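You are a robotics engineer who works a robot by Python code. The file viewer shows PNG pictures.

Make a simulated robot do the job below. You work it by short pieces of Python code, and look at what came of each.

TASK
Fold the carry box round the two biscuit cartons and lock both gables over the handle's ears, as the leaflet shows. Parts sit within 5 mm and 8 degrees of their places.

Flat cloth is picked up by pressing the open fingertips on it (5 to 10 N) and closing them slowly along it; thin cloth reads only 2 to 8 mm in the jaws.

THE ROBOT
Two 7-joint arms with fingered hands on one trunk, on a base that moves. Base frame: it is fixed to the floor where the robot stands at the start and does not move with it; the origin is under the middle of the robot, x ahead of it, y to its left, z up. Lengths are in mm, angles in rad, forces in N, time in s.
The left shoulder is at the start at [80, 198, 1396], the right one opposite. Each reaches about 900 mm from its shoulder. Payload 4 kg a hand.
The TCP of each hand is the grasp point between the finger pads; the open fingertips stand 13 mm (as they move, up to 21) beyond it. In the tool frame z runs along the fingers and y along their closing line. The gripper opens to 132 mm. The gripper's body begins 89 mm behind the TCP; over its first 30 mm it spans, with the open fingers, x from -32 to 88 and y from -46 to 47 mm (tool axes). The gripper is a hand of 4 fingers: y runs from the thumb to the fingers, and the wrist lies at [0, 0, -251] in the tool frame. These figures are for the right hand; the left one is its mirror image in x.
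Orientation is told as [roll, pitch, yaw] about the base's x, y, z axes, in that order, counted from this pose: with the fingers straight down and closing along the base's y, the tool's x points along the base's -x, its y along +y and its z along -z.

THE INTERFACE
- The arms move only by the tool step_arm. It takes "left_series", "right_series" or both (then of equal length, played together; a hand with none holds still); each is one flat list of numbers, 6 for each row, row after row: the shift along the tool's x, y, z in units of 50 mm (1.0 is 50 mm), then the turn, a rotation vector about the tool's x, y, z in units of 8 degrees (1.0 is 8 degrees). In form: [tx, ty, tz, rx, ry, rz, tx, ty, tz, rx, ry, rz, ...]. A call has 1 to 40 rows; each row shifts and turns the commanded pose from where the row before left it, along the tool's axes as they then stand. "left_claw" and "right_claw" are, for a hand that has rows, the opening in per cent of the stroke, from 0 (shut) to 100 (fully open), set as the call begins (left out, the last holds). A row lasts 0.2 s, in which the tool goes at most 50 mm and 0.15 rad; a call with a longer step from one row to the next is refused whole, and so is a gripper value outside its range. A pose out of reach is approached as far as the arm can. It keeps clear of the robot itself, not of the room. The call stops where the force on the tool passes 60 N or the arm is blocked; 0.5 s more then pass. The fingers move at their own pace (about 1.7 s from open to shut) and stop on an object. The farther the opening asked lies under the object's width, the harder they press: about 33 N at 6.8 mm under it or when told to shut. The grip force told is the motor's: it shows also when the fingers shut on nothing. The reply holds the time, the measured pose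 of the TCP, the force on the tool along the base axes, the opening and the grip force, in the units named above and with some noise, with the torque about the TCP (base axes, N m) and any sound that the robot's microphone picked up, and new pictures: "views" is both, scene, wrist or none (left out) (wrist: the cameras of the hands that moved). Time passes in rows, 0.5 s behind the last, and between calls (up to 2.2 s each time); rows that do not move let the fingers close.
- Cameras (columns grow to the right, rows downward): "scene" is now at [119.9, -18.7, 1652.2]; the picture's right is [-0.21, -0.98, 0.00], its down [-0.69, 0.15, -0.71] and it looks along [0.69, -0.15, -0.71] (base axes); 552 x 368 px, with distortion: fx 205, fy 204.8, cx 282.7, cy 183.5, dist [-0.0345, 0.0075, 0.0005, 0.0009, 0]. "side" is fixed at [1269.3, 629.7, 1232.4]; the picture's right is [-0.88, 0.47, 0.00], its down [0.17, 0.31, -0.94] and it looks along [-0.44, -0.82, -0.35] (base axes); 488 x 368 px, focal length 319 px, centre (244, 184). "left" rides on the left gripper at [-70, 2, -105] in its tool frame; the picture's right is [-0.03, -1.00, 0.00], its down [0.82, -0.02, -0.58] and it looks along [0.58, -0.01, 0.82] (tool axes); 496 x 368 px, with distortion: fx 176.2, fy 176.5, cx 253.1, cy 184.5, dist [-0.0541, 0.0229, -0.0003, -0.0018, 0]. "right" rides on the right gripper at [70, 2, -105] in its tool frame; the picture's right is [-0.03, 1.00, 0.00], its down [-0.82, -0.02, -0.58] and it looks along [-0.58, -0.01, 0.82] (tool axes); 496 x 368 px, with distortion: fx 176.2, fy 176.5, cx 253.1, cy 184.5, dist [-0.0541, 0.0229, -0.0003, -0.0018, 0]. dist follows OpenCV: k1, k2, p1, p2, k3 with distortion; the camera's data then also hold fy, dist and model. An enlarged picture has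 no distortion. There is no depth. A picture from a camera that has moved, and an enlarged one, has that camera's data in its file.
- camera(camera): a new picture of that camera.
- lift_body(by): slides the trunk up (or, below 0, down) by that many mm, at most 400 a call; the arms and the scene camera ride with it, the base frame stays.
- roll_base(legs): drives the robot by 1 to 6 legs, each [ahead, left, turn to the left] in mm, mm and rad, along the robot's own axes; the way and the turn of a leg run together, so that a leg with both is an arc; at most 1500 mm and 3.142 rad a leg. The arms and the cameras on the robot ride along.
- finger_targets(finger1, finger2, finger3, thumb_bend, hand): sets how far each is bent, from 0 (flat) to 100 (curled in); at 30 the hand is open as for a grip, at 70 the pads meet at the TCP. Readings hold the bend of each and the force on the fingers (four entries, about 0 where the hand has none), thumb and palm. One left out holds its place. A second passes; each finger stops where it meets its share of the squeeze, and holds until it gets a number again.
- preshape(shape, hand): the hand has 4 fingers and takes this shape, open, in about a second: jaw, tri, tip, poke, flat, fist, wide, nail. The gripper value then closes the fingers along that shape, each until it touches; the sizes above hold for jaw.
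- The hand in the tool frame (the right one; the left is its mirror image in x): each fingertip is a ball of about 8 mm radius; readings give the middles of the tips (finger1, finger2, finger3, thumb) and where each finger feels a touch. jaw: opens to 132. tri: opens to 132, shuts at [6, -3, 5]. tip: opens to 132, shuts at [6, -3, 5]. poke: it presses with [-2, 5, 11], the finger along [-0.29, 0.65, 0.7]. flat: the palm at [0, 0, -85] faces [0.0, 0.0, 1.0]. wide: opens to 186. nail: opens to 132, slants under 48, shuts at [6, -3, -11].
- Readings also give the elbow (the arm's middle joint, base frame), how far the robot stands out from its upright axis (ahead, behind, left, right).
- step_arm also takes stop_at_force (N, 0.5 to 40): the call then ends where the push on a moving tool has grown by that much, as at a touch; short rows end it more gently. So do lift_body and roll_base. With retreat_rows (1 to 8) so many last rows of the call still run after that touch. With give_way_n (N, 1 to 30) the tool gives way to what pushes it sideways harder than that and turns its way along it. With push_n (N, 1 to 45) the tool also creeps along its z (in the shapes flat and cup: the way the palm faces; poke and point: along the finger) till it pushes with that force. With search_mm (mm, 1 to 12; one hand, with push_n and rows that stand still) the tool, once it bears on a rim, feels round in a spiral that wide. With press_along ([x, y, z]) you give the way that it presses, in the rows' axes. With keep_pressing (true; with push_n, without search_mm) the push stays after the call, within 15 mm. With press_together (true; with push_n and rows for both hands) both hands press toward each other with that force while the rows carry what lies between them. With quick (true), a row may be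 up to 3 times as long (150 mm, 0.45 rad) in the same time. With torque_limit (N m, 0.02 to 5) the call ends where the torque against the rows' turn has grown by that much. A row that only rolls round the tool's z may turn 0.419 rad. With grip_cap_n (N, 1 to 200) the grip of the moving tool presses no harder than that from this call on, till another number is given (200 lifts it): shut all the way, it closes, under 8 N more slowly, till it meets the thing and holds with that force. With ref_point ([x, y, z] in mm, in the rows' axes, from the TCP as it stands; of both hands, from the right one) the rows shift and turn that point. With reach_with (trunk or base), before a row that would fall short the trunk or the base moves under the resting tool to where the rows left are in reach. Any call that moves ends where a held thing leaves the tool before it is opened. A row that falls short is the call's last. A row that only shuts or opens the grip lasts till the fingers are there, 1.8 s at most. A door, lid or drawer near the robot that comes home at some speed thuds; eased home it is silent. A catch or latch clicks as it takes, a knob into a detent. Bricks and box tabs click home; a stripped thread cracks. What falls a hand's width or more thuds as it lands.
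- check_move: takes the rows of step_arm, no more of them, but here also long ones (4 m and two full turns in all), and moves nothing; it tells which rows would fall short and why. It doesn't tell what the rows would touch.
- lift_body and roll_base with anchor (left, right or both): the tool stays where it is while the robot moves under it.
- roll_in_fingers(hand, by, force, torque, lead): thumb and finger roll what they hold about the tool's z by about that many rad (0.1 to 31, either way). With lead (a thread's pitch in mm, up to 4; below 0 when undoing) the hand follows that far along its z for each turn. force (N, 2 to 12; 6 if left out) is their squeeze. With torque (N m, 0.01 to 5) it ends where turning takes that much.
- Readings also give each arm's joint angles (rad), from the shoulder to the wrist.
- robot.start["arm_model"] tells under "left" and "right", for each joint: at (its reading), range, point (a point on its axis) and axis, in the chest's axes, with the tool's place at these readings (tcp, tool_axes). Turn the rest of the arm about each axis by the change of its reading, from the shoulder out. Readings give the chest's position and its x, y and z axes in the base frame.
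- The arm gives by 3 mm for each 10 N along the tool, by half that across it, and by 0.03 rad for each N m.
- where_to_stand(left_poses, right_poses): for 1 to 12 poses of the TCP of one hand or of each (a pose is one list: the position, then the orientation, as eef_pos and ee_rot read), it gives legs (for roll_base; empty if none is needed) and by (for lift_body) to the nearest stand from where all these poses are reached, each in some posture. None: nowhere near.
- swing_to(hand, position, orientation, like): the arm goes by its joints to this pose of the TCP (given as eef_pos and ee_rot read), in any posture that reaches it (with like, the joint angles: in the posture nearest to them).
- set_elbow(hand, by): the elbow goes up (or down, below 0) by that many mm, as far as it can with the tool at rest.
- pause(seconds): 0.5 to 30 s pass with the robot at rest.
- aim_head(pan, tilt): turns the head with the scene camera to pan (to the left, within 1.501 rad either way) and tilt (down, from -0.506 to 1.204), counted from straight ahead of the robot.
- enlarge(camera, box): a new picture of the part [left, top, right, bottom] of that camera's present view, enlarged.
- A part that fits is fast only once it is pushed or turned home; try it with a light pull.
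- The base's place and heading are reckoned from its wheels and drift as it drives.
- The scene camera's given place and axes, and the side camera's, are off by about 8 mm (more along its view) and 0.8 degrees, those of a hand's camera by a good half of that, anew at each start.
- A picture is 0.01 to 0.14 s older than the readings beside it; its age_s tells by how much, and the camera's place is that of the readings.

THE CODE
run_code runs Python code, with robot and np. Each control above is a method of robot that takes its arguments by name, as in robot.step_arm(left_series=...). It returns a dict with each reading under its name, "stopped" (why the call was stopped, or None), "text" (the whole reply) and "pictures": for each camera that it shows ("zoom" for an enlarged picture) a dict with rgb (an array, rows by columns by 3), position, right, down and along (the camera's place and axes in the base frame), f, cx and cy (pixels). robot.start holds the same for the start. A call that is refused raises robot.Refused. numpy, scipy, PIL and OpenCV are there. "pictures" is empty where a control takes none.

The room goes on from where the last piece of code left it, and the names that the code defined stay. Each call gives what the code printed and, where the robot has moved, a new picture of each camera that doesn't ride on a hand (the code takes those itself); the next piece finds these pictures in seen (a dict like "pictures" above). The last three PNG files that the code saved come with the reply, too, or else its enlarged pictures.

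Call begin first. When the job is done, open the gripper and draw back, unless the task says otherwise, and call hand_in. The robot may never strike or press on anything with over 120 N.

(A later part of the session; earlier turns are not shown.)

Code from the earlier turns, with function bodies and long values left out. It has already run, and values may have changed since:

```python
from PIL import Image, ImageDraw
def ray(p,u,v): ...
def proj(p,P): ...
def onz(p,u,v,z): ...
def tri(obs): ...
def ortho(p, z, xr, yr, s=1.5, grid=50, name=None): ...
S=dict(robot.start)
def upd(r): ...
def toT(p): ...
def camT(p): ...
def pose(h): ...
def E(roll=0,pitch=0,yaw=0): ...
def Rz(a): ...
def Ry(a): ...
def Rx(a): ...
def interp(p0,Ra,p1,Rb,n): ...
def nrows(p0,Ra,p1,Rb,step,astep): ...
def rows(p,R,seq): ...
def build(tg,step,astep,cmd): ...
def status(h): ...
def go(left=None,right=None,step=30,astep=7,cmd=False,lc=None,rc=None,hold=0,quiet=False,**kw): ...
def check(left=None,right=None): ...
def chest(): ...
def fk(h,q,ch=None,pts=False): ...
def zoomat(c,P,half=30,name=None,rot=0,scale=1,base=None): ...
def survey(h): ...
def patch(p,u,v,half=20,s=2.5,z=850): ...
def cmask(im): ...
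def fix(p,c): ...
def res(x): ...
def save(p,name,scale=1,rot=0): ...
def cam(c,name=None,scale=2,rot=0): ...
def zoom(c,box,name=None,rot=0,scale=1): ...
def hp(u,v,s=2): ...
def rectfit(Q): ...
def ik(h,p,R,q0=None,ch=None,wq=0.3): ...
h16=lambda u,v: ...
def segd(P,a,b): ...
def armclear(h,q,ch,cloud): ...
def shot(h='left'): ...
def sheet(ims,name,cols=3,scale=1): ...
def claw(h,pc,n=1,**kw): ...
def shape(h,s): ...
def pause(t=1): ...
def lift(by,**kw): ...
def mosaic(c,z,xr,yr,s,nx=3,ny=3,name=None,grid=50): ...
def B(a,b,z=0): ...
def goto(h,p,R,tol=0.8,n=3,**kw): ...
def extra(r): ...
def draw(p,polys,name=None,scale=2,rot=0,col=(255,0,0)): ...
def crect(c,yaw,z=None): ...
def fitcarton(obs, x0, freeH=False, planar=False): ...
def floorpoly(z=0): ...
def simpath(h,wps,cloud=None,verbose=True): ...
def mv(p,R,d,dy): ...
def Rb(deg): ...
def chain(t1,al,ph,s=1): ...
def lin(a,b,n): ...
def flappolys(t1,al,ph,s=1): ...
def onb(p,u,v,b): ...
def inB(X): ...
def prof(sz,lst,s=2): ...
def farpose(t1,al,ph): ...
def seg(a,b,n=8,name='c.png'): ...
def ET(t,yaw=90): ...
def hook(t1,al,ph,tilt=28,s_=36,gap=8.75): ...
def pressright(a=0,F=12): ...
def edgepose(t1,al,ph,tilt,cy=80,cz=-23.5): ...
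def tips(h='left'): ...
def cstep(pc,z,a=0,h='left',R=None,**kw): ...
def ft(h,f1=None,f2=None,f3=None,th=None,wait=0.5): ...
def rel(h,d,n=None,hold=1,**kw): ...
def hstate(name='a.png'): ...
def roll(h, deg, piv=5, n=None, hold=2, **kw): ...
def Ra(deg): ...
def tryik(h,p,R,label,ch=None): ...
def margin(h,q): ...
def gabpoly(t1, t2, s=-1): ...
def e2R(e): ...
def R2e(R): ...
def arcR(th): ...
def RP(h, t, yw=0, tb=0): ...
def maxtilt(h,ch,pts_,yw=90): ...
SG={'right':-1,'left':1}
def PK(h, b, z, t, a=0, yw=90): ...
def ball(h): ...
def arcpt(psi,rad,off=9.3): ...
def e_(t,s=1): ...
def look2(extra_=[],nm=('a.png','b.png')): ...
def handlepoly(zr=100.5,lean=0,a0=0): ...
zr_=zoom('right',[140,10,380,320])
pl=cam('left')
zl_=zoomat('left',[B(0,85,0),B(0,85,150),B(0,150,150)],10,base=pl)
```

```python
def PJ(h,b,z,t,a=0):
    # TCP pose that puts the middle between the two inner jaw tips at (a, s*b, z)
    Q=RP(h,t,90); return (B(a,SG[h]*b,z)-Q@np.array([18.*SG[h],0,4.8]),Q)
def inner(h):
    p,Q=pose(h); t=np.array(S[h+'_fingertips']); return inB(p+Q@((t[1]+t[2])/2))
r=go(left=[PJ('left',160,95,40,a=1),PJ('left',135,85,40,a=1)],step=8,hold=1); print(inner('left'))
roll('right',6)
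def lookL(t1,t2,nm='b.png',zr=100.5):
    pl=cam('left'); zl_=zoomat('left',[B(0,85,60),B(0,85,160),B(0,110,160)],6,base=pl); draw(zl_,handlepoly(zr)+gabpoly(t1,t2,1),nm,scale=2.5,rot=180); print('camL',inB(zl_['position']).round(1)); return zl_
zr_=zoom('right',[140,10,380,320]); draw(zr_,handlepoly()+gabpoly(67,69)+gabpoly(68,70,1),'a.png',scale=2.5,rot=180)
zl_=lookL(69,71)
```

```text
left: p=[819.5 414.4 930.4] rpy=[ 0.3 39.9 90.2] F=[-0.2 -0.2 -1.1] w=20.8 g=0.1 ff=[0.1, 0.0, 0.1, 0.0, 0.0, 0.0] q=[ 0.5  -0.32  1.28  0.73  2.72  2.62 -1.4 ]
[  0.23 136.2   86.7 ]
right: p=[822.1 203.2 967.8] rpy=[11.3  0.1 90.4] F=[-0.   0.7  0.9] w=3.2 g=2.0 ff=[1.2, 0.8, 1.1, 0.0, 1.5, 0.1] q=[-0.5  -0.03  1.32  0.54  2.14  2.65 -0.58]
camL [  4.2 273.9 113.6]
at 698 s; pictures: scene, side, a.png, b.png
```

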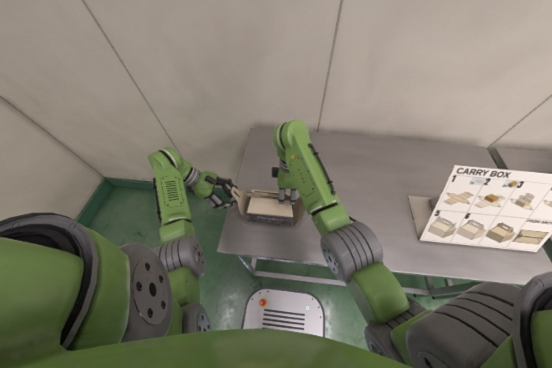

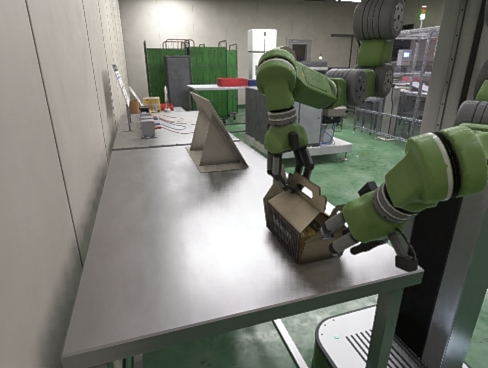

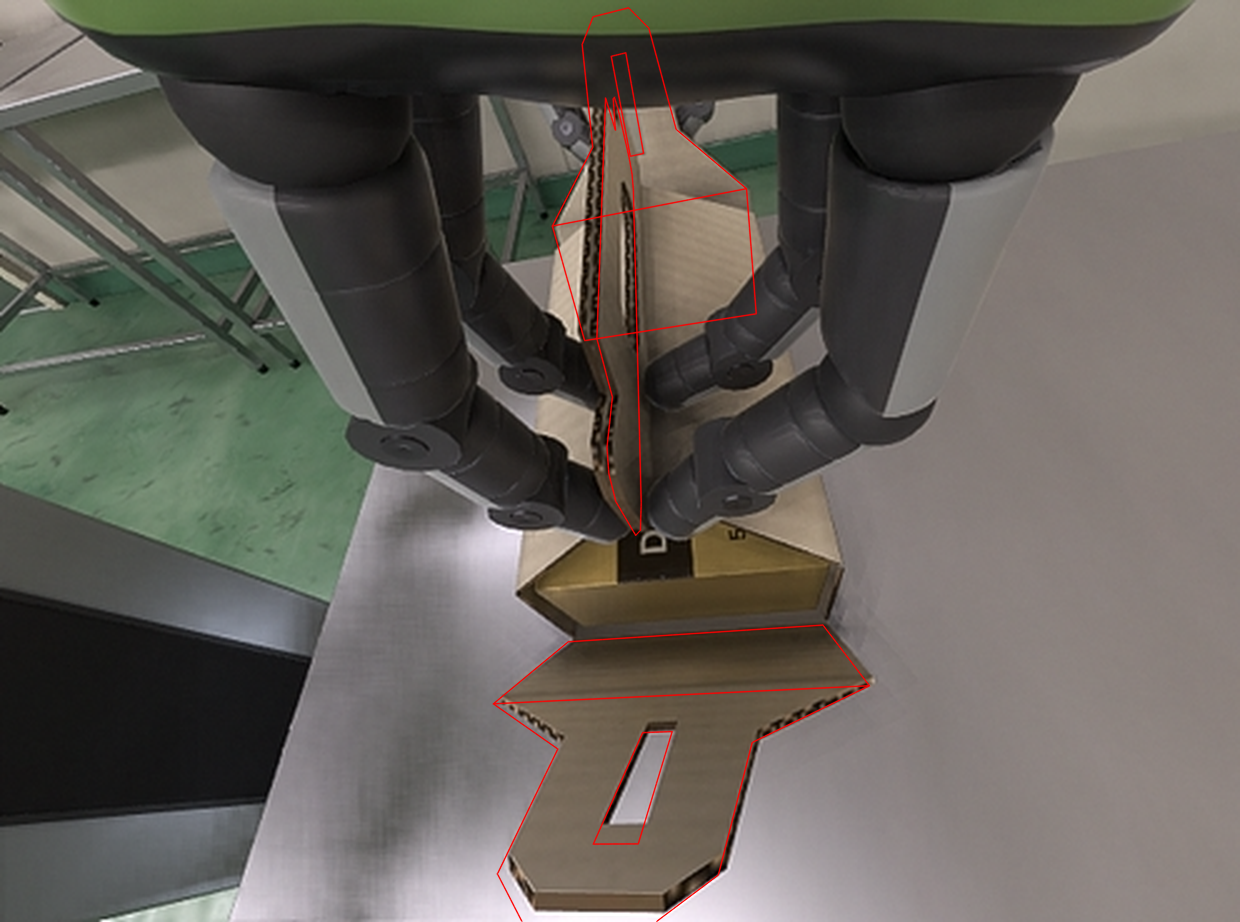

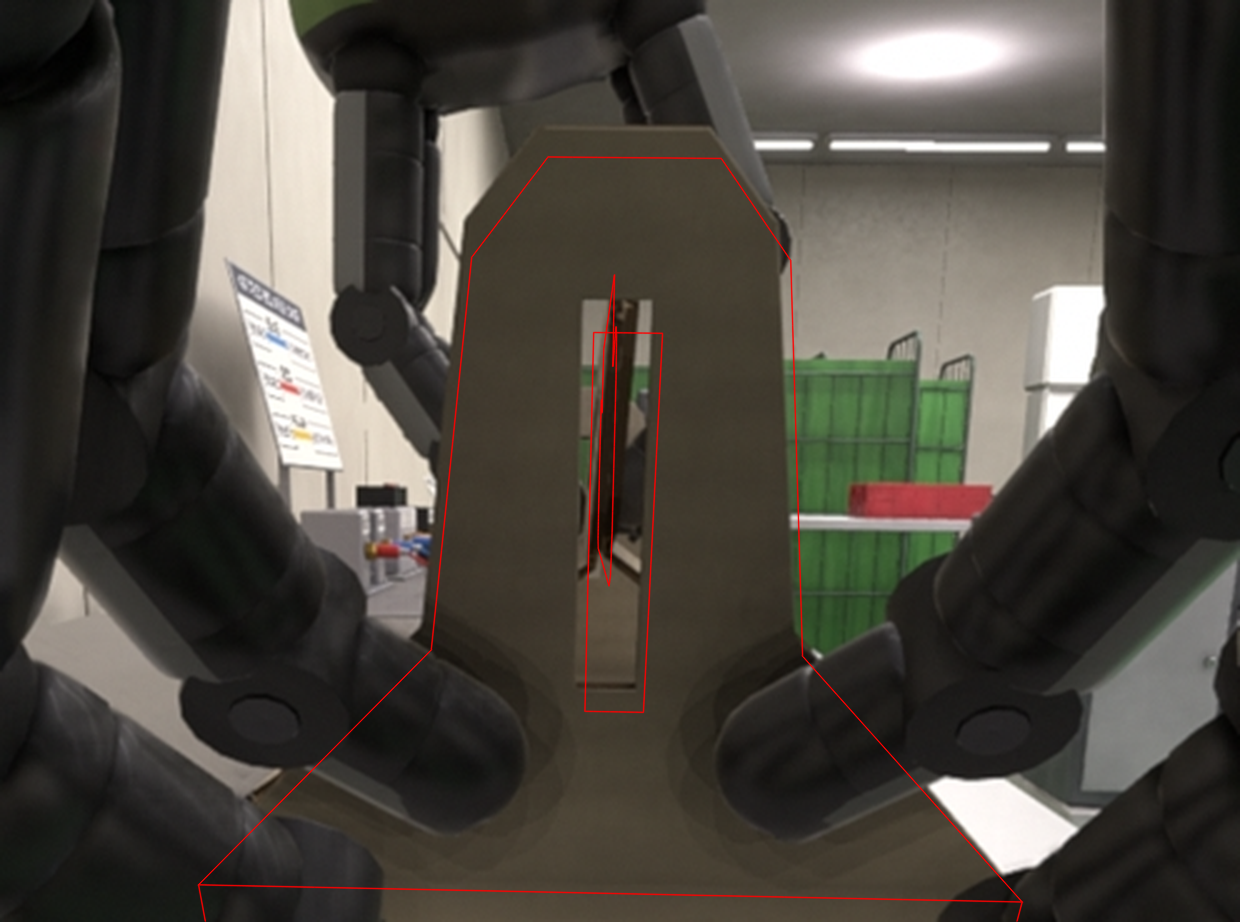

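```python
r=go(left=[PJ('left',125,86,40,a=0),PJ('left',112,87,40,a=0),PJ('left',102,88,40,a=0)],step=4,hold=1); print(inner('left'))
status('right')
zl_=lookL(85,87)
sz=zoomat('side',[B(0,-100),B(0,120),B(0,0,190)],12); draw(sz,[floorpoly()]+handlepoly()+gabpoly(85,87,1),'a.png',scale=2)
z=zoomat('scene',[B(0,20),B(0,130),B(0,60,160)],8); draw(z,gabpoly(85,87,1)+handlepoly(),'c.png',scale=2)
```

```text
left: p=[819.1 379.  930.8] rpy=[-0.3 39.8 90.4] F=[-0.1 -0.5 -0.9] w=20.8 g=0.2 ff=[0.0, 0.1, 0.0, 0.0, 0.1, 0.1] q=[ 0.43 -0.37  1.21  0.89  2.8   2.56 -1.26]
[ -0.21 100.77  87.08]
right: p=[821.4 204.1 967.4] rpy=[11.3  0.1 90.5] F=[-0.3 -0.4  1.9] w=2.8 g=5.1 ff=[1.2, 3.7, 2.8, 0.0, 1.7, 0.0] q=[-0.5  -0.04  1.32  0.54  2.14  2.65 -0.58]
camL [  2.2 240.7 114.5]
at 700 s; pictures: scene, side, b.png, a.png, c.png
```

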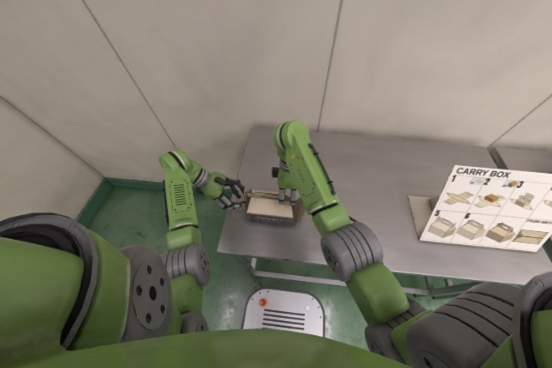

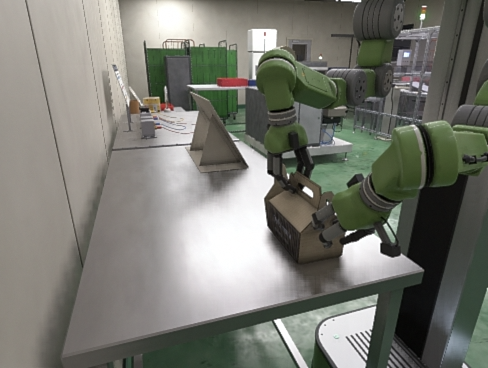

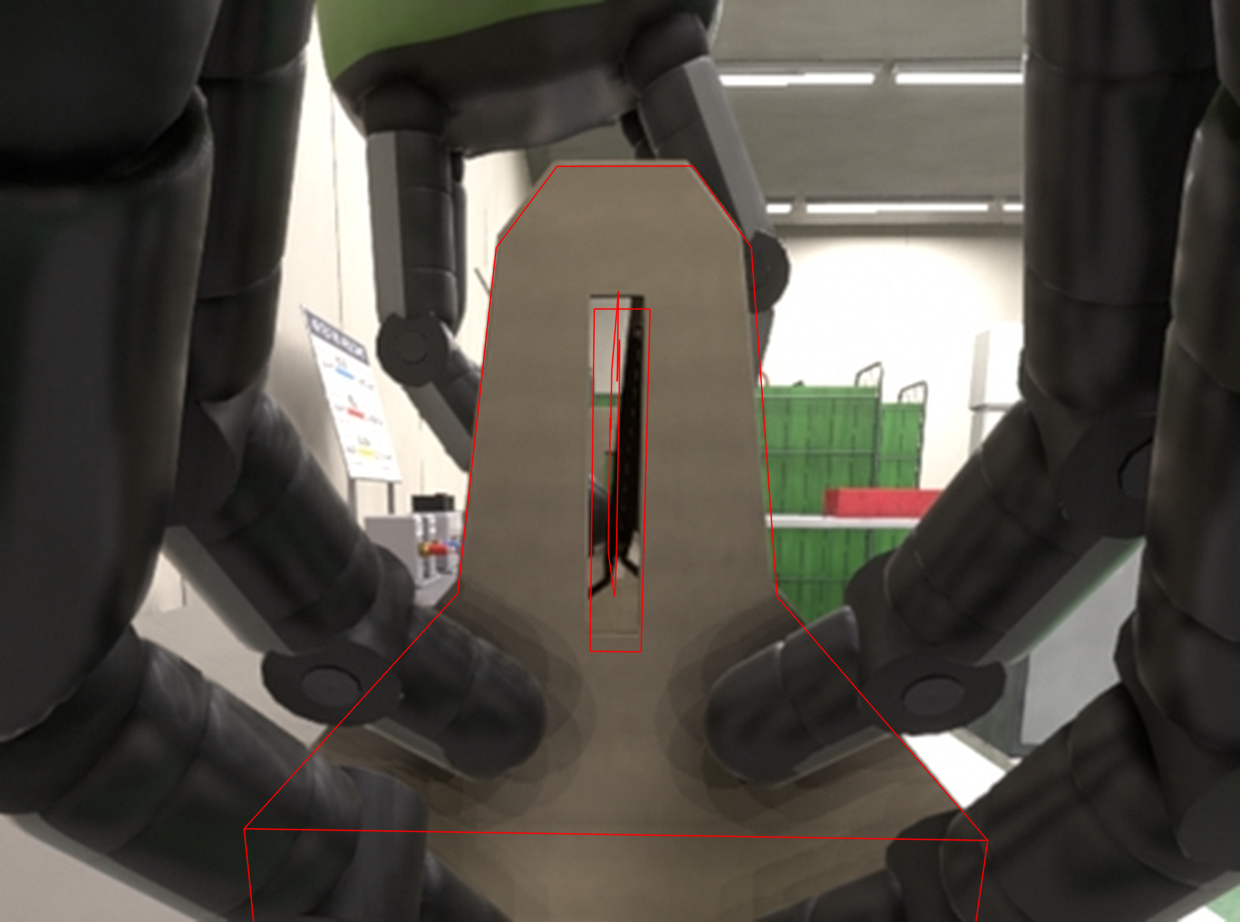

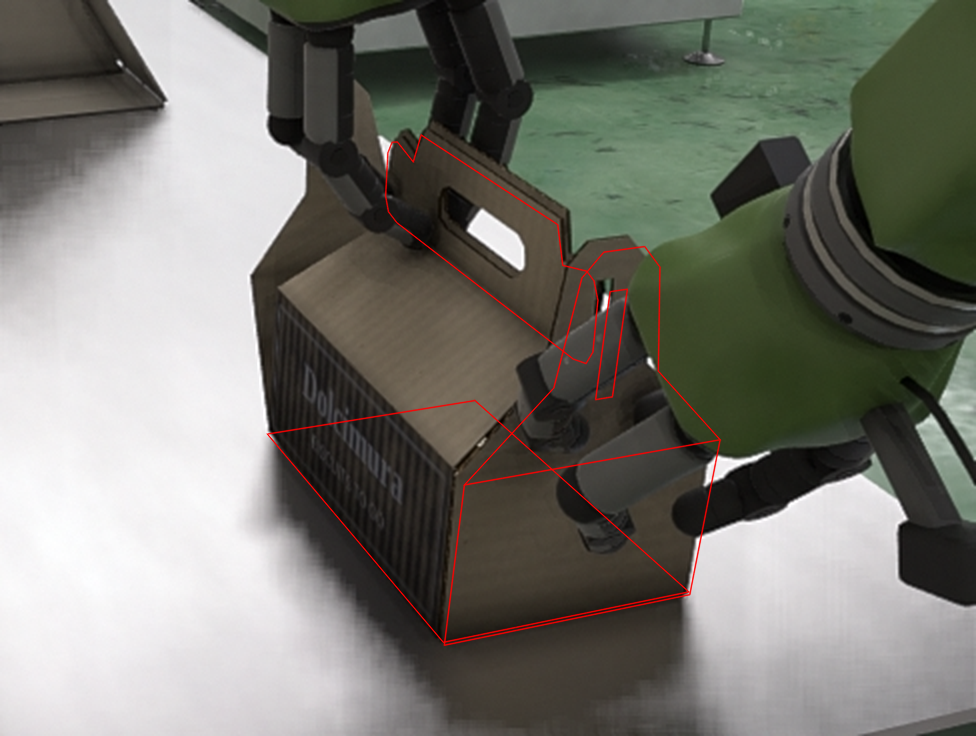

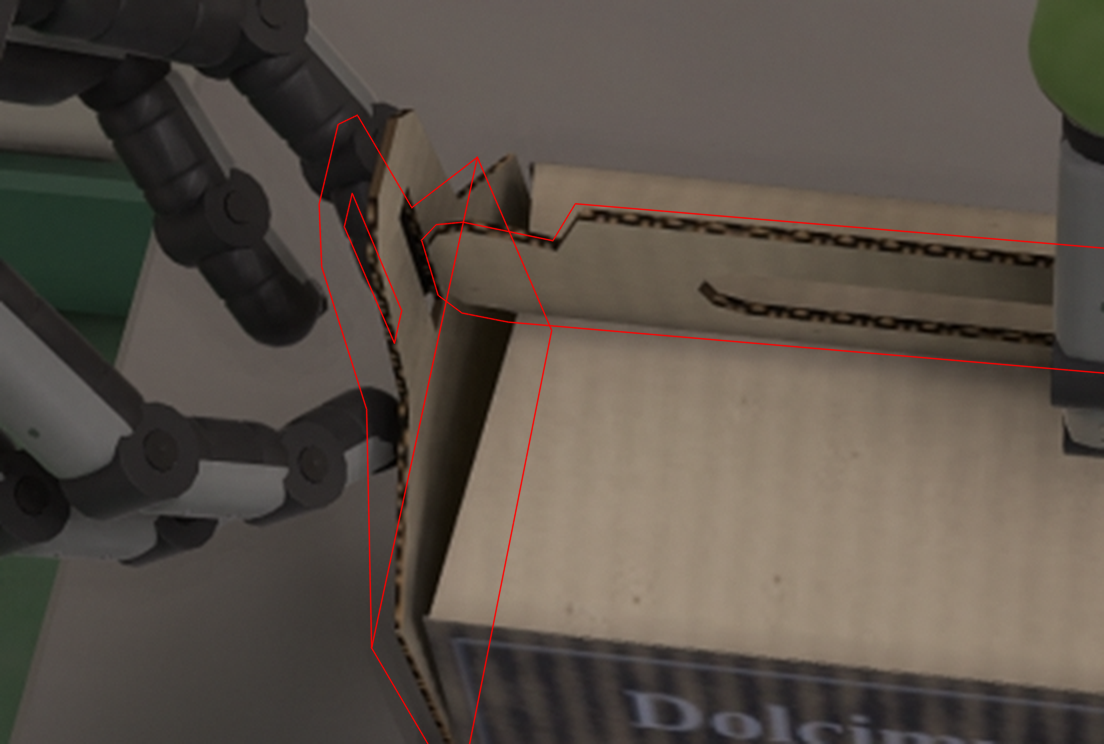

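```python
def slotview(h,nm='a.png',b=85,g=0.55,zc=120,half=8):
    pb=cam(h); s_=SG[h]
    zz=zoomat(h,[B(0,s_*b,zc-24),B(0,s_*b,zc+24)],half,base=pb)
    im=(255*(zz['rgb']/255.)**g).astype(np.uint8); z2=dict(zz); z2['rgb']=im
    out=draw(z2,[],None,scale=2.5); out=out[::-1,::-1]; W=out.shape[1]
    Image.fromarray(np.ascontiguousarray(out[:,W//2-300:W//2+300])).save(nm)
    d=np.linalg.norm(zz['position']-B(0,s_*b,zc)); print('cam',inB(zz['position']).round(1),'px/mm',round(zz['f']*2.5/d,2)); return zz
zz=slotview('left')
```

```text
cam [  2.2 240.7 114.5] px/mm 13.64
at 700 s; pictures: a.png
```

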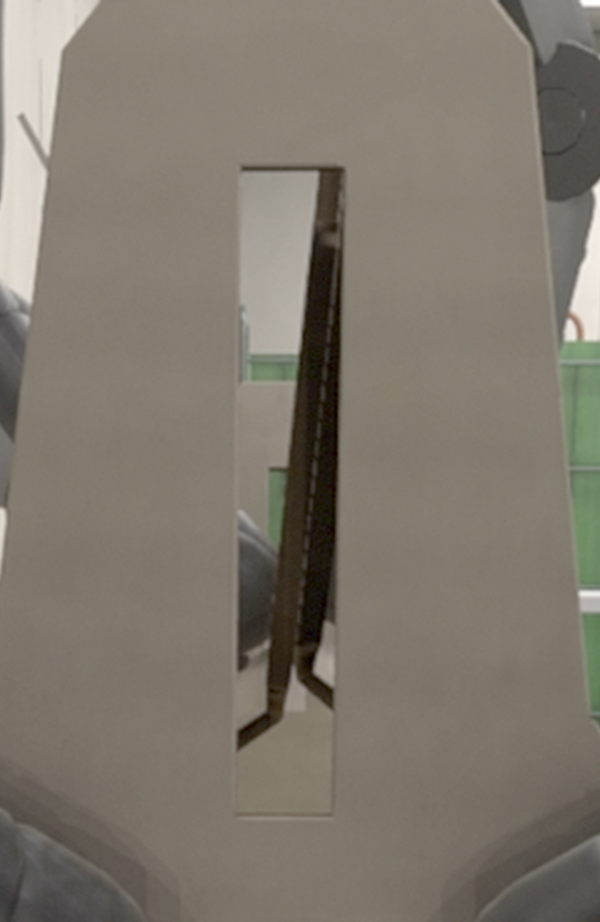

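```python
r=go(left=[PJ('left',110,87,40,a=0)],step=4,hold=1)
ft('right',67,67,67,67)
r=rel('right',[0,0,1.5])
roll('right',-11.3)
_p,_Q=pose('right'); _c=_p+_Q@np.array([18,0,5.]); print(inB(_c))
wr=[(_c+Ra(t)@(_p-_c),Ra(t)@_Q) for t in np.arange(4,29,4)]
check(right=wr)
zz=slotview('left')
```

```text
left: p=[819.5 387.4 929.5] rpy=[-0.1 40.2 90.1] F=[-0.9  0.4 -0.2] w=20.8 g=0.1 ff=[0.1, 0.0, 0.3, 0.0, 0.1, 0.0] q=[ 0.45 -0.34  1.21  0.84  2.77  2.58 -1.31]
right: p=[821.8 204.2 967.1] rpy=[11.3 -0.2 90.5] F=[0.8 0.5 0.9] w=13.1 g=0.6 ff=[0.3, 0.1, 0.8, 0.0, 0.0, 0.0] q=[-0.5  -0.03  1.32  0.54  2.14  2.65 -0.58]
[68.0, 67.0, 69.0, 66.0]
[[-10.4, -74.5, 111.9], [-12.6, -40.0, 115.5], [10.1, -39.1, 109.2], [16.8, -74.8, 105.7]]
right: p=[820.8 203.1 969.3] rpy=[ 0.2 -0.2 90.4] F=[-0.2  0.5  0.1] w=11.6 g=0.8 ff=[0.1, 0.3, 1.1, 0.0, 0.0, 0.1] q=[-0.55 -0.23  1.34  0.81  2.18  2.48 -0.42]
[  0.71 -76.35 112.75]
every row is in reach
right fingertips at the last pose, as now bent (base frame): [[829.0, 40.0, 963.0], [834.0, 71.0, 979.0], [854.0, 68.0, 979.0], [858.0, 36.0, 961.0]]
cam [  5.4 250.4 111.9] px/mm 13.51
at 707 s; pictures: scene, side, a.png
```

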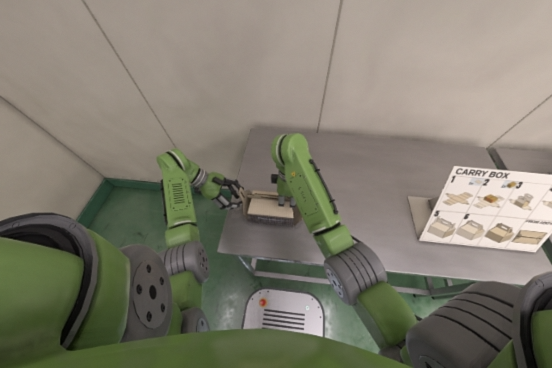

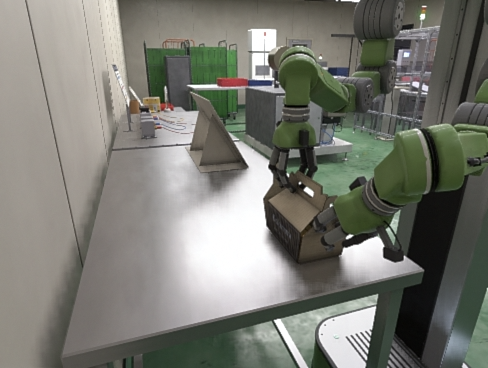

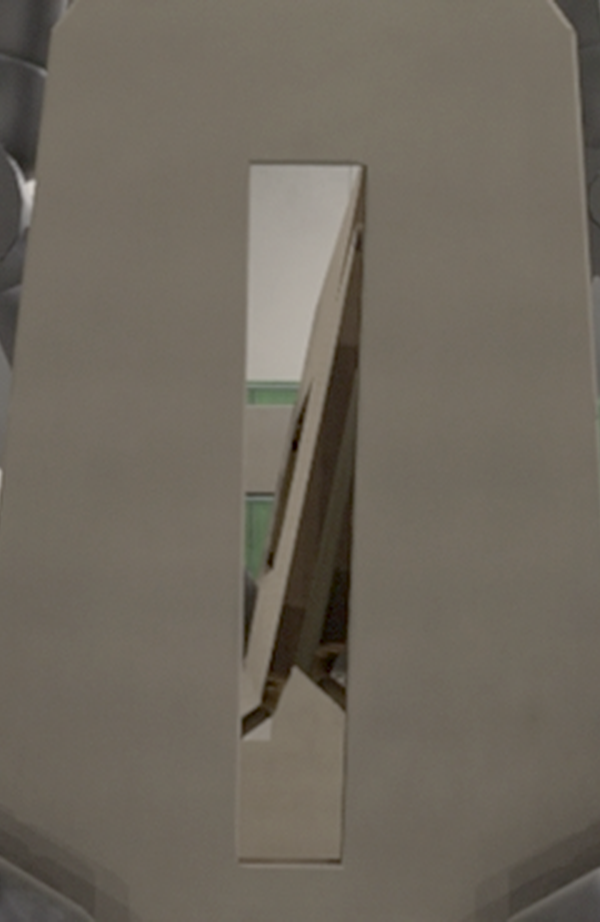

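```python
r=go(right=wr,astep=2,hold=1); tips('right')
zz=slotview('left','a.png')
ft('right',69,69,69,69); ft('right',70,70,70,70,wait=1)
zz=slotview('left','b.png')
zr_=zoom('right',[140,60,380,320]); draw(zr_,handlepoly()+gabpoly(67,69)+gabpoly(82,84,1),'c.png',scale=2.5,rot=180)
```

```text
STOP: stopped in row 13 (right hand): the held thing left the tool; the commanded pose is now the measured one
right: p=[820.2 200.3 974.8] rpy=[  0.1 -22.2  90.4] F=[-1.7 -0.3 -0.3] w=11.5 g=1.3 ff=[0.3, 0.8, 0.2, 0.1, 0.2, 0.0] q=[-0.33 -0.36  1.22  1.13  2.66  2.33 -0.4 ]
[[-10.9, -75.4, 111.2], [-10.3, -42.1, 124.4], [11.3, -42.4, 125.6], [15.6, -74.7, 110.0]]
cam [  5.3 250.3 112. ] px/mm 13.52
right: p=[820.4 200.  974.7] rpy=[  0.1 -22.2  90.1] F=[ 0.6  1.2 -0.2] w=4.4 g=3.3 ff=[3.4, 0.1, 2.2, 0.0, 0.8, 0.0] q=[-0.33 -0.36  1.22  1.13  2.66  2.33 -0.4 ]
[71.0, 69.0, 68.0, 69.0]
[[-7.7, -76.9, 112.5], [-8.7, -42.5, 125.9], [10.2, -42.7, 124.3], [12.3, -76.9, 110.9]]
right: p=[820.6 199.9 975.2] rpy=[  0.1 -22.2  90.3] F=[ 0.9 -1.6 -0.4] w=3.0 g=6.7 ff=[5.7, 1.5, 3.4, 0.1, 3.6, 0.1] q=[-0.33 -0.36  1.22  1.13  2.66  2.33 -0.4 ]
[71.0, 71.0, 68.0, 70.0]
[[-4.9, -76.4, 113.1], [-6.7, -43.0, 126.7], [11.8, -43.2, 124.8], [11.9, -76.3, 109.9]]
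cam [  5.4 250.1 112. ] px/mm 13.54
at 714 s; pictures: scene, side, a.png, b.png, c.png
```

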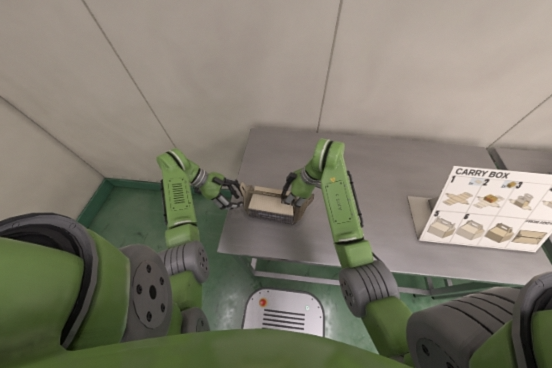

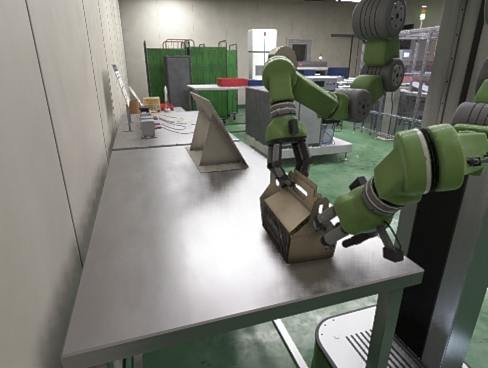

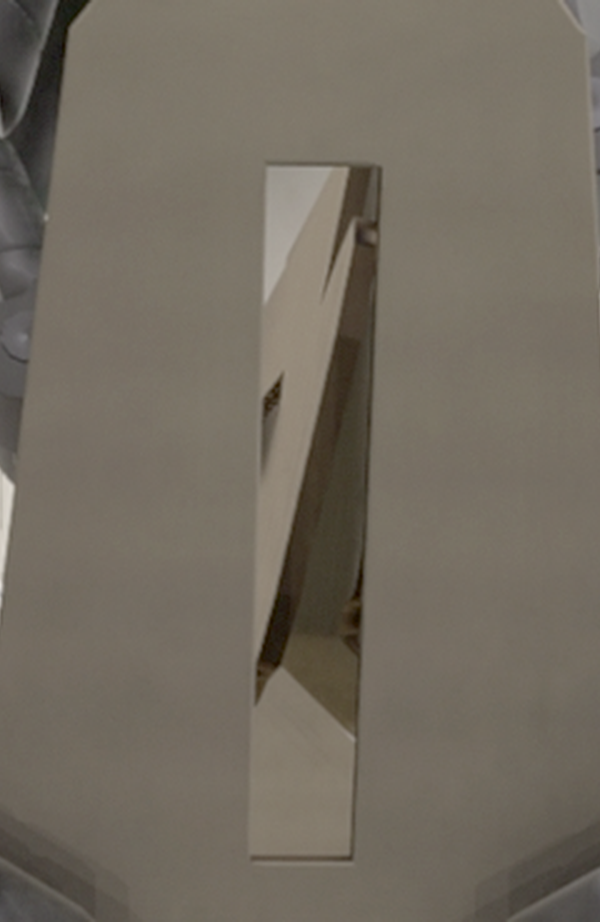

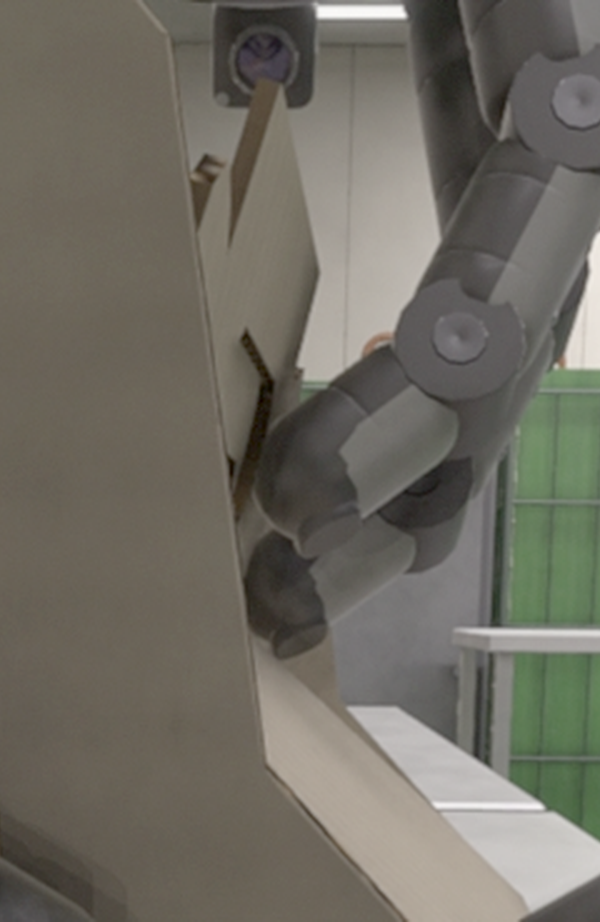

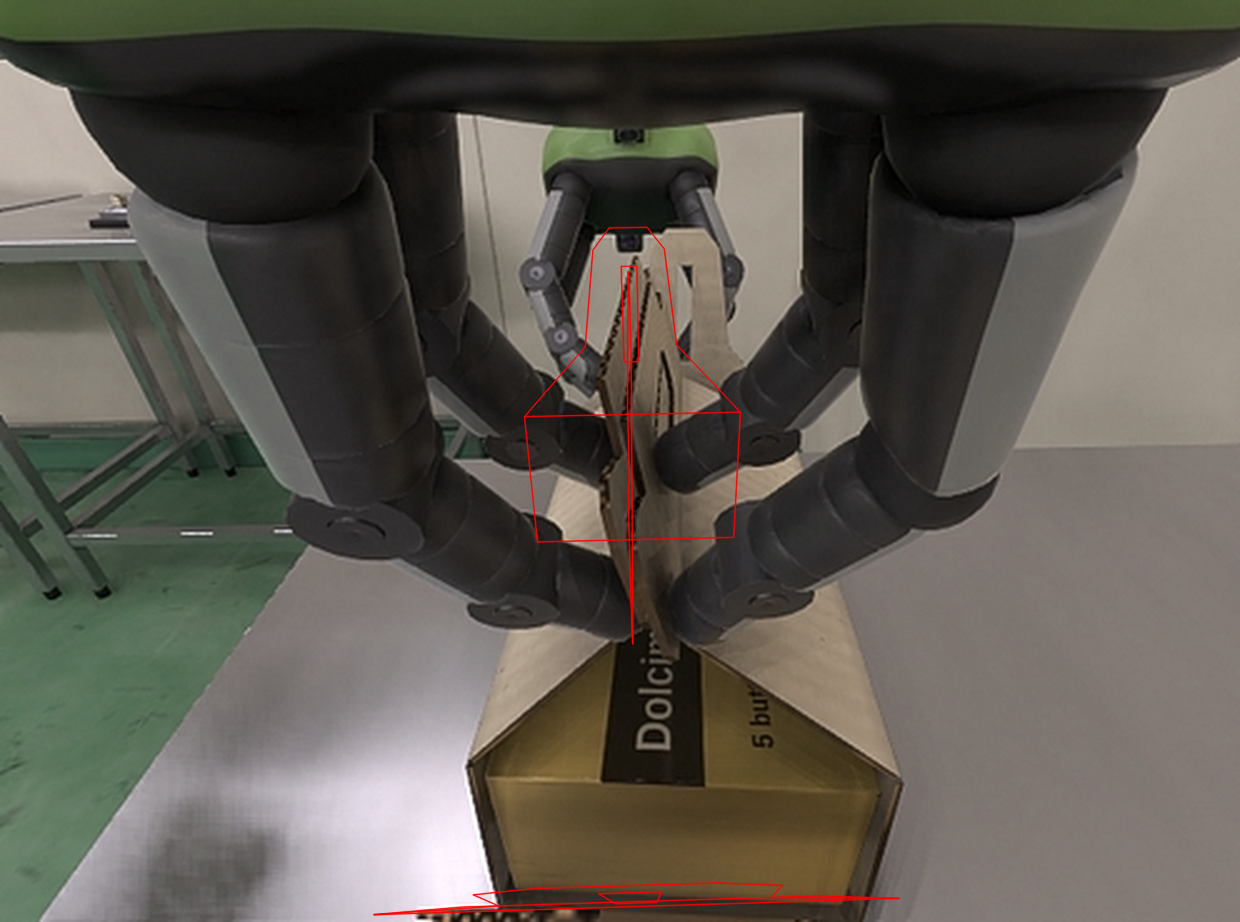

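```python
r=go(left=[PJ('left',140,90,40),PJ('left',200,105,40)],step=8,hold=1)
claw('left',100,n=8)
for bd in (60,70,75,80,85,90,100):
    r=upd(robot.finger_targets(hand='left',finger1=bd,finger2=bd,finger3=20,thumb_bend=20)); pause(0.5)
    print(bd,S['left_bend'],np.array(S['left_fingertips']).round(1)[:2].tolist())
    if bd==85: z=zoomat('left',[pose('left')[0]],80,'a.png',rot=180,scale=1.5)
ft('left',30,30,30,30)
z=zoomat('scene',[B(0,-160),B(0,160),B(0,0,170)],8); draw(z,[floorpoly()]+handlepoly(),'c.png',scale=2)
sz=zoomat('side',[B(0,-100),B(0,120),B(0,0,190)],12); draw(sz,[floorpoly()]+handlepoly(),'b.png',scale=2)
```

```text
left: p=[818.5 479.7 948.8] rpy=[-0.1 40.3 90.1] F=[ 0.2  0.2 -1.1] w=21.0 g=0.0 ff=[0.1, 0.0, 0.1, 0.0, 0.0, 0.0] q=[ 0.64 -0.15  1.29  0.51  2.57  2.74 -1.66]
60 [60.0, 60.0, 20.0, 31.0] [[-17.7, 24.7, 4.7], [18.2, 25.3, 4.3]]
70 [70.0, 70.0, 20.0, 27.0] [[-18.2, 8.6, 5.1], [18.2, 7.9, 6.1]]
75 [75.0, 75.0, 20.0, 27.0] [[-18.4, -0.9, -1.0], [18.0, -1.1, -0.7]]
80 [80.0, 80.0, 20.0, 27.0] [[-18.8, -8.4, -7.5], [18.4, -8.8, -7.7]]
85 [85.0, 85.0, 20.0, 23.0] [[-17.8, -14.2, -16.1], [18.0, -14.0, -16.5]]
90 [90.0, 90.0, 20.0, 21.0] [[-18.3, -17.5, -25.7], [18.1, -18.4, -25.8]]
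100 [100.0, 100.0, 20.0, 20.0] [[-17.4, -22.4, -42.9], [18.1, -22.1, -42.4]]
left: p=[818.4 479.5 948.7] rpy=[-0.1 40.2 90.1] F=[0.4 0.4 0.2] w=92.0 g=0.0 ff=[0.0, 0.0, 0.1, 0.1, 0.0, 0.1] q=[ 0.64 -0.15  1.29  0.51  2.57  2.74 -1.65]
[56.0, 57.0, 30.0, 32.0]
[[-32.7, 231.8, 85.6], [-32.1, 204.0, 108.7], [73.6, 200.2, 104.8], [74.0, 229.0, 81.7]]
at 733 s; pictures: scene, side, a.png, c.png, b.png
```

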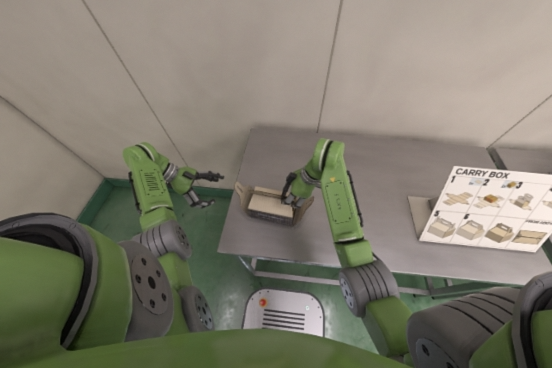

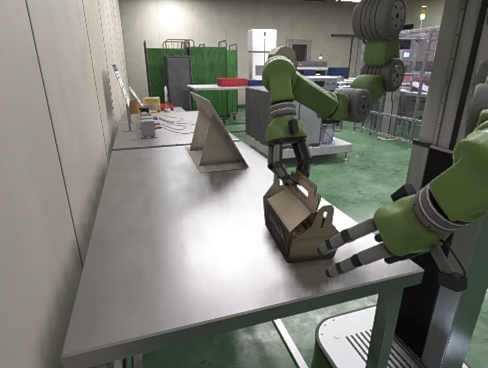

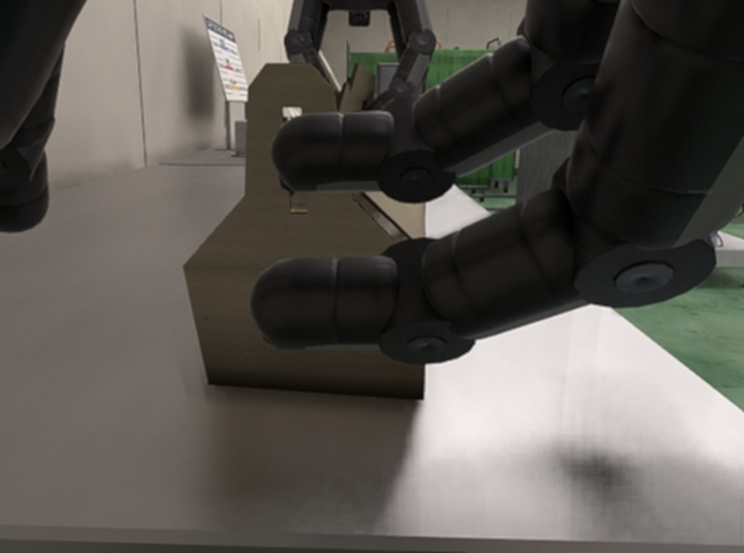

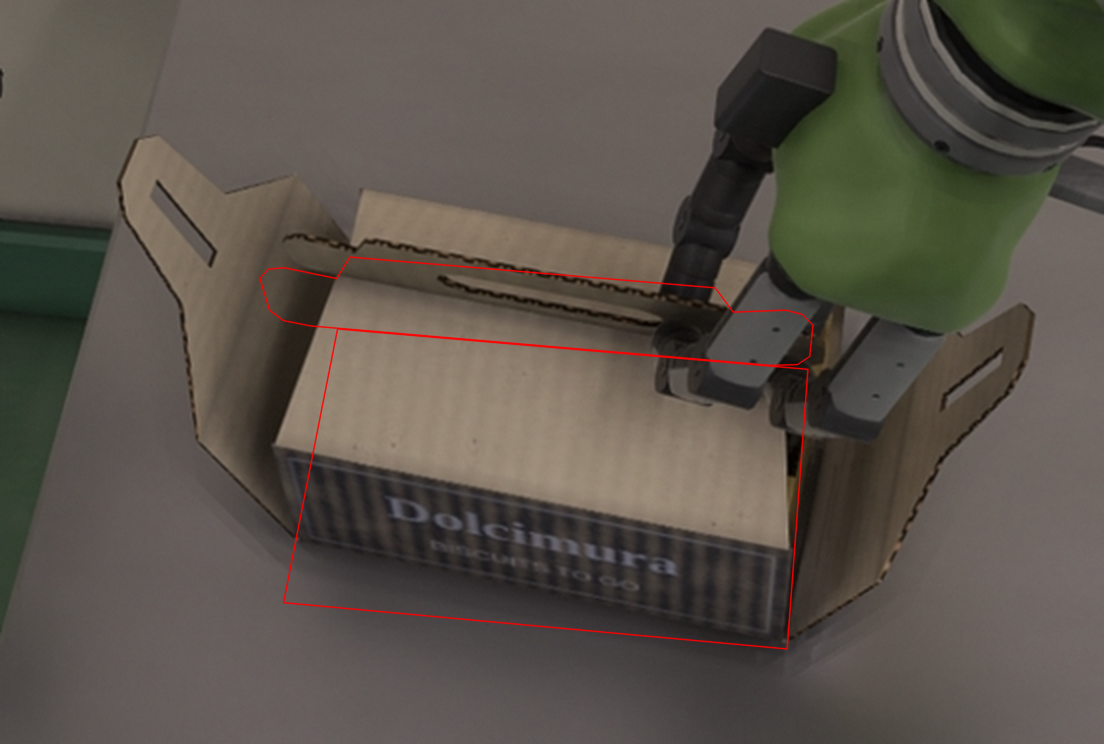

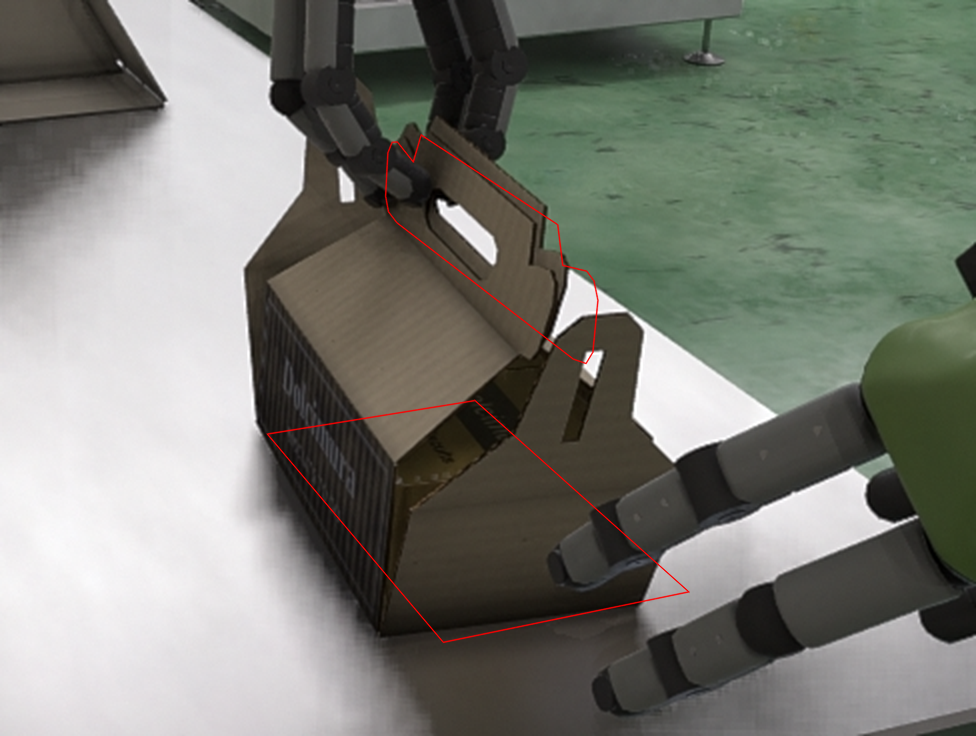

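```python
for nm,(u_,v_),ref in (('LF',(381,635),(444,641)),('RF',(257,425),(268,434))):
    print(nm,inB(onz(sz,*hp(u_,v_),851.0)).round(1),inB(onz(sz,*hp(*ref),851.5)).round(1))
for nm,(u_,v_),ref in (('LN',(297,537),(284,602)),('RN',(789,640),(787,648))):
    print(nm,inB(onz(z,*hp(u_,v_),851.0)).round(1),inB(onz(z,*hp(*ref),851.5)).round(1))
status('right'); tips('right')
```

```text
LF [71.6 73.  -0.5] [51.7 84.4  0. ]
RF [ 53.1 -94.6  -0.5] [ 52.1 -84.1   0. ]
LN [-28.4  84.4  -0.5] [-52.2  84.4   0. ]
RN [-49.1 -85.3  -0.5] [-52.1 -84.8   0. ]
right: p=[820.2 200.4 975.1] rpy=[  0.1 -22.   90.5] F=[-0.6 -0.3  1.4] w=1.0 g=12.2 ff=[9.7, 3.9, 3.1, 0.0, 7.5, 0.1] q=[-0.33 -0.36  1.22  1.12  2.66  2.33 -0.41]
[[-10.9, -75.3, 111.4], [-10.0, -42.1, 124.4], [5.9, -42.5, 127.1], [5.3, -77.6, 114.1]]
at 733 s; pictures: none, as the robot has not moved
```

```python
BOX=B(12,-5.6); BY=-6.3; Rv=E(0,0,90+BY); print(BOX)
ft('right',64,64,64,64); ft('right',61,61,61,61)
_p,_Q=pose('right'); print(inB(_p))
r=go(right=[(_p+np.array([0,0,4]),_Q),(B(0,-55,122),Rv)],step=2,astep=2,hold=1)
if r['stopped']: r=go(right=[(B(0,-55,122),Rv)],step=2,astep=2,hold=1)
tips('right')
pr,sz=look2()
```

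```text
[831.83 255.96 851.5 ]
right: p=[820.4 200.4 975.1] rpy=[  0.2 -22.2  90.4] F=[-0.3  0.8  0.7] w=18.7 g=0.2 ff=[0.0, 0.3, 0.1, 0.0, 0.2, 0.0] q=[-0.33 -0.36  1.22  1.13  2.66  2.33 -0.4 ]
[64.0, 64.0, 65.0, 64.0]
[[-22.1, -73.4, 112.1], [-25.0, -39.3, 125.1], [9.1, -36.0, 127.1], [11.8, -70.0, 114.2]]
right: p=[820.2 200.2 975.2] rpy=[  0.2 -22.2  90.4] F=[ 0.3  0.1 -0.4] w=30.1 g=0.0 ff=[0.7, 0.0, 0.3, 0.0, 0.0, 0.0] q=[-0.33 -0.36  1.22  1.13  2.66  2.33 -0.4 ]
[61.0, 61.0, 61.0, 61.0]
[[-25.4, -73.4, 111.8], [-31.1, -41.8, 125.7], [15.5, -35.4, 126.1], [18.9, -68.1, 112.6]]
[ -5.43 -56.71 123.7 ]
right: p=[827.7 201.9 973.3] rpy=[-0.5 -0.1 83.8] F=[0.2 0.2 0.9] w=30.5 g=0.1 ff=[0.1, 0.2, 0.2, 0.0, 0.2, 0.0] q=[-0.54 -0.21  1.32  0.83  2.15  2.5  -0.33]
[[-21.5, -71.5, 117.1], [-21.9, -37.0, 116.7], [25.2, -35.9, 117.2], [24.8, -71.4, 117.1]]
at 740 s; pictures: scene, side, a.png, b.png
```

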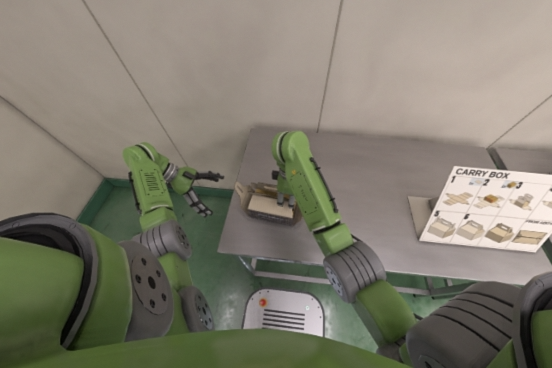

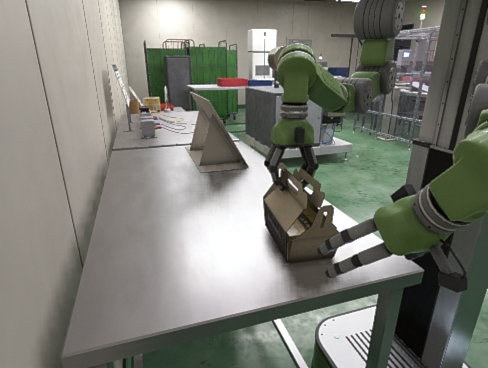

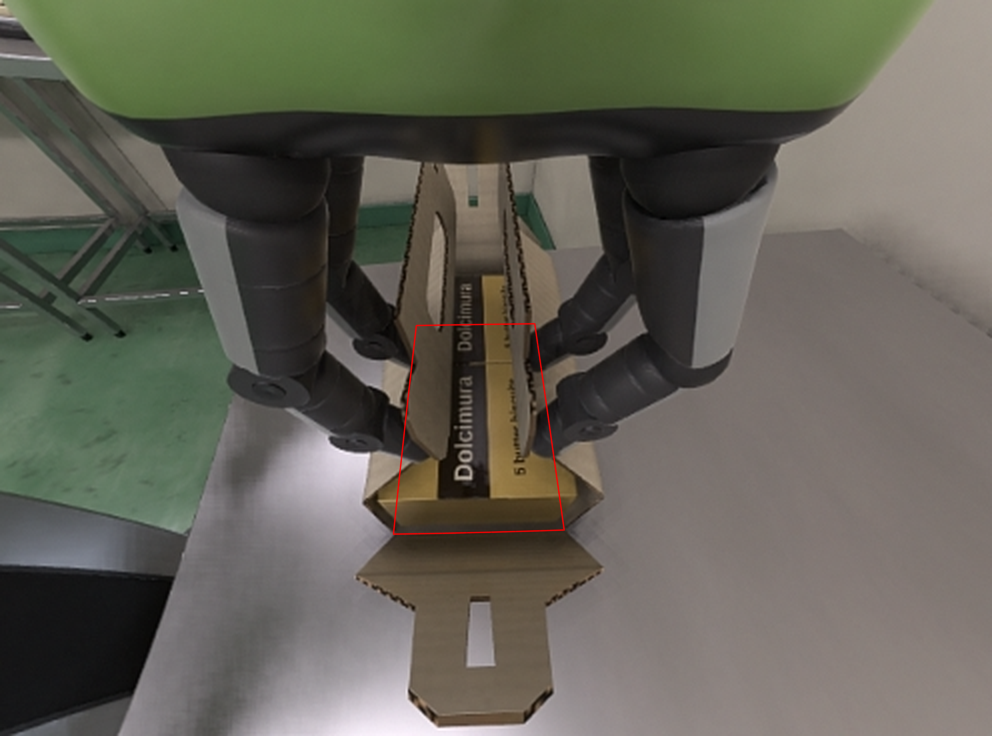

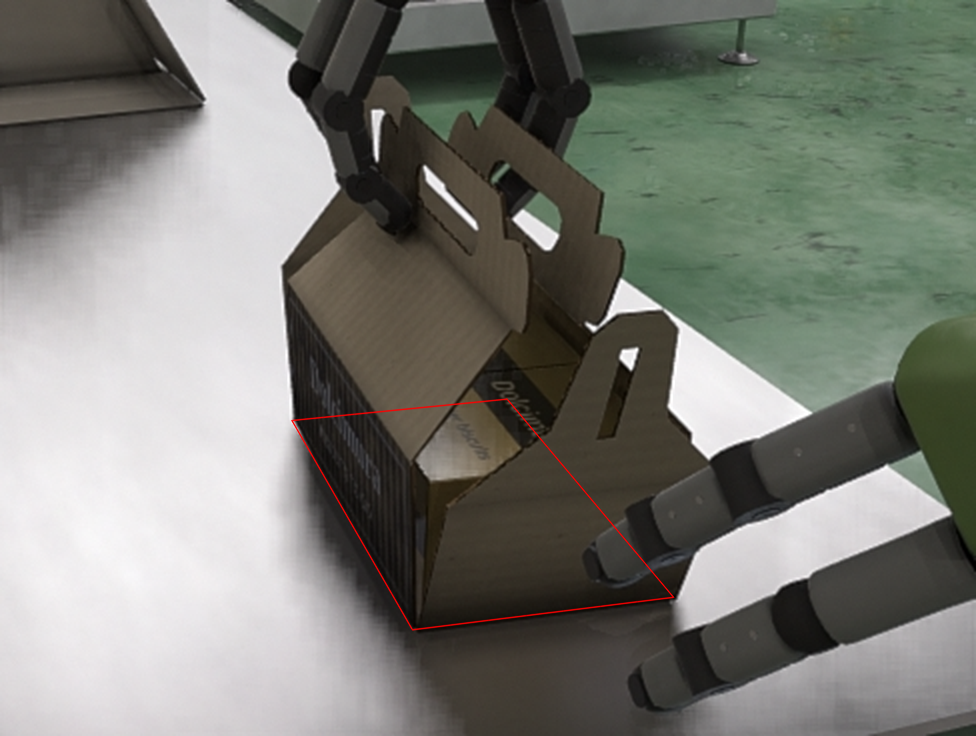

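```python
def ftq(h,near=None,far=None,wait=0.5):
    a={}
    if near is not None: a.update(finger1=near,finger2=near)
    if far is not None: a.update(finger3=far,thumb_bend=far)
    r=upd(robot.finger_targets(hand=h,**a)); extra(r)
    if wait: pause(wait)
    print(S[h+'_bend'],S[h+'_finger forces']); tips(h); return r
def mv(h,p,Q,**kw):
    for i in range(4):
        r=go(**{h:(p,Q)},quiet=True,hold=1,**kw)
        if not (r['stopped'] and 'left the tool' in r['stopped']): break
    print('  ->',inB(pose(h)[0]).round(1),r['stopped']); return r
ftq('right',far=55); mv('right',B(-11,-55,122),Rv,step=3); ftq('right',near=70)
ftq('right',far=47); mv('right',B(-25,-55,121),Rv,step=3); ftq('right',near=78)
pr,sz=look2()
```

```text
[61.0, 61.0, 55.0, 55.0] [0.0, 0.3, 0.2, 0.0, 0.1, 0.1]
[[-21.4, -71.7, 116.9], [-21.8, -37.2, 116.6], [35.2, -36.5, 117.6], [34.8, -71.6, 117.3]]
  -> [-11.7 -55.2 122.5] None
[70.0, 70.0, 55.0, 56.0] [0.0, 0.2, 0.0, 0.0, 0.3, 0.0]
[[-20.5, -73.0, 117.3], [-19.0, -37.4, 117.4], [21.7, -37.4, 118.2], [20.9, -73.0, 117.7]]
[70.0, 70.0, 47.0, 48.0] [0.1, 0.2, 0.1, 0.0, 0.2, 0.1]
[[-18.2, -73.1, 117.2], [-19.1, -37.3, 117.4], [34.8, -37.5, 117.5], [34.0, -73.3, 117.5]]
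  -> [-25.5 -54.8 120.6] None
[78.0, 77.0, 47.0, 47.0] [0.0, 0.4, 0.1, 0.0, 0.4, 0.0]
[[-20.2, -72.2, 124.9], [-19.9, -37.4, 125.4], [20.9, -37.1, 115.0], [20.0, -72.4, 114.1]]
at 749 s; pictures: scene, side, a.png, b.png
```

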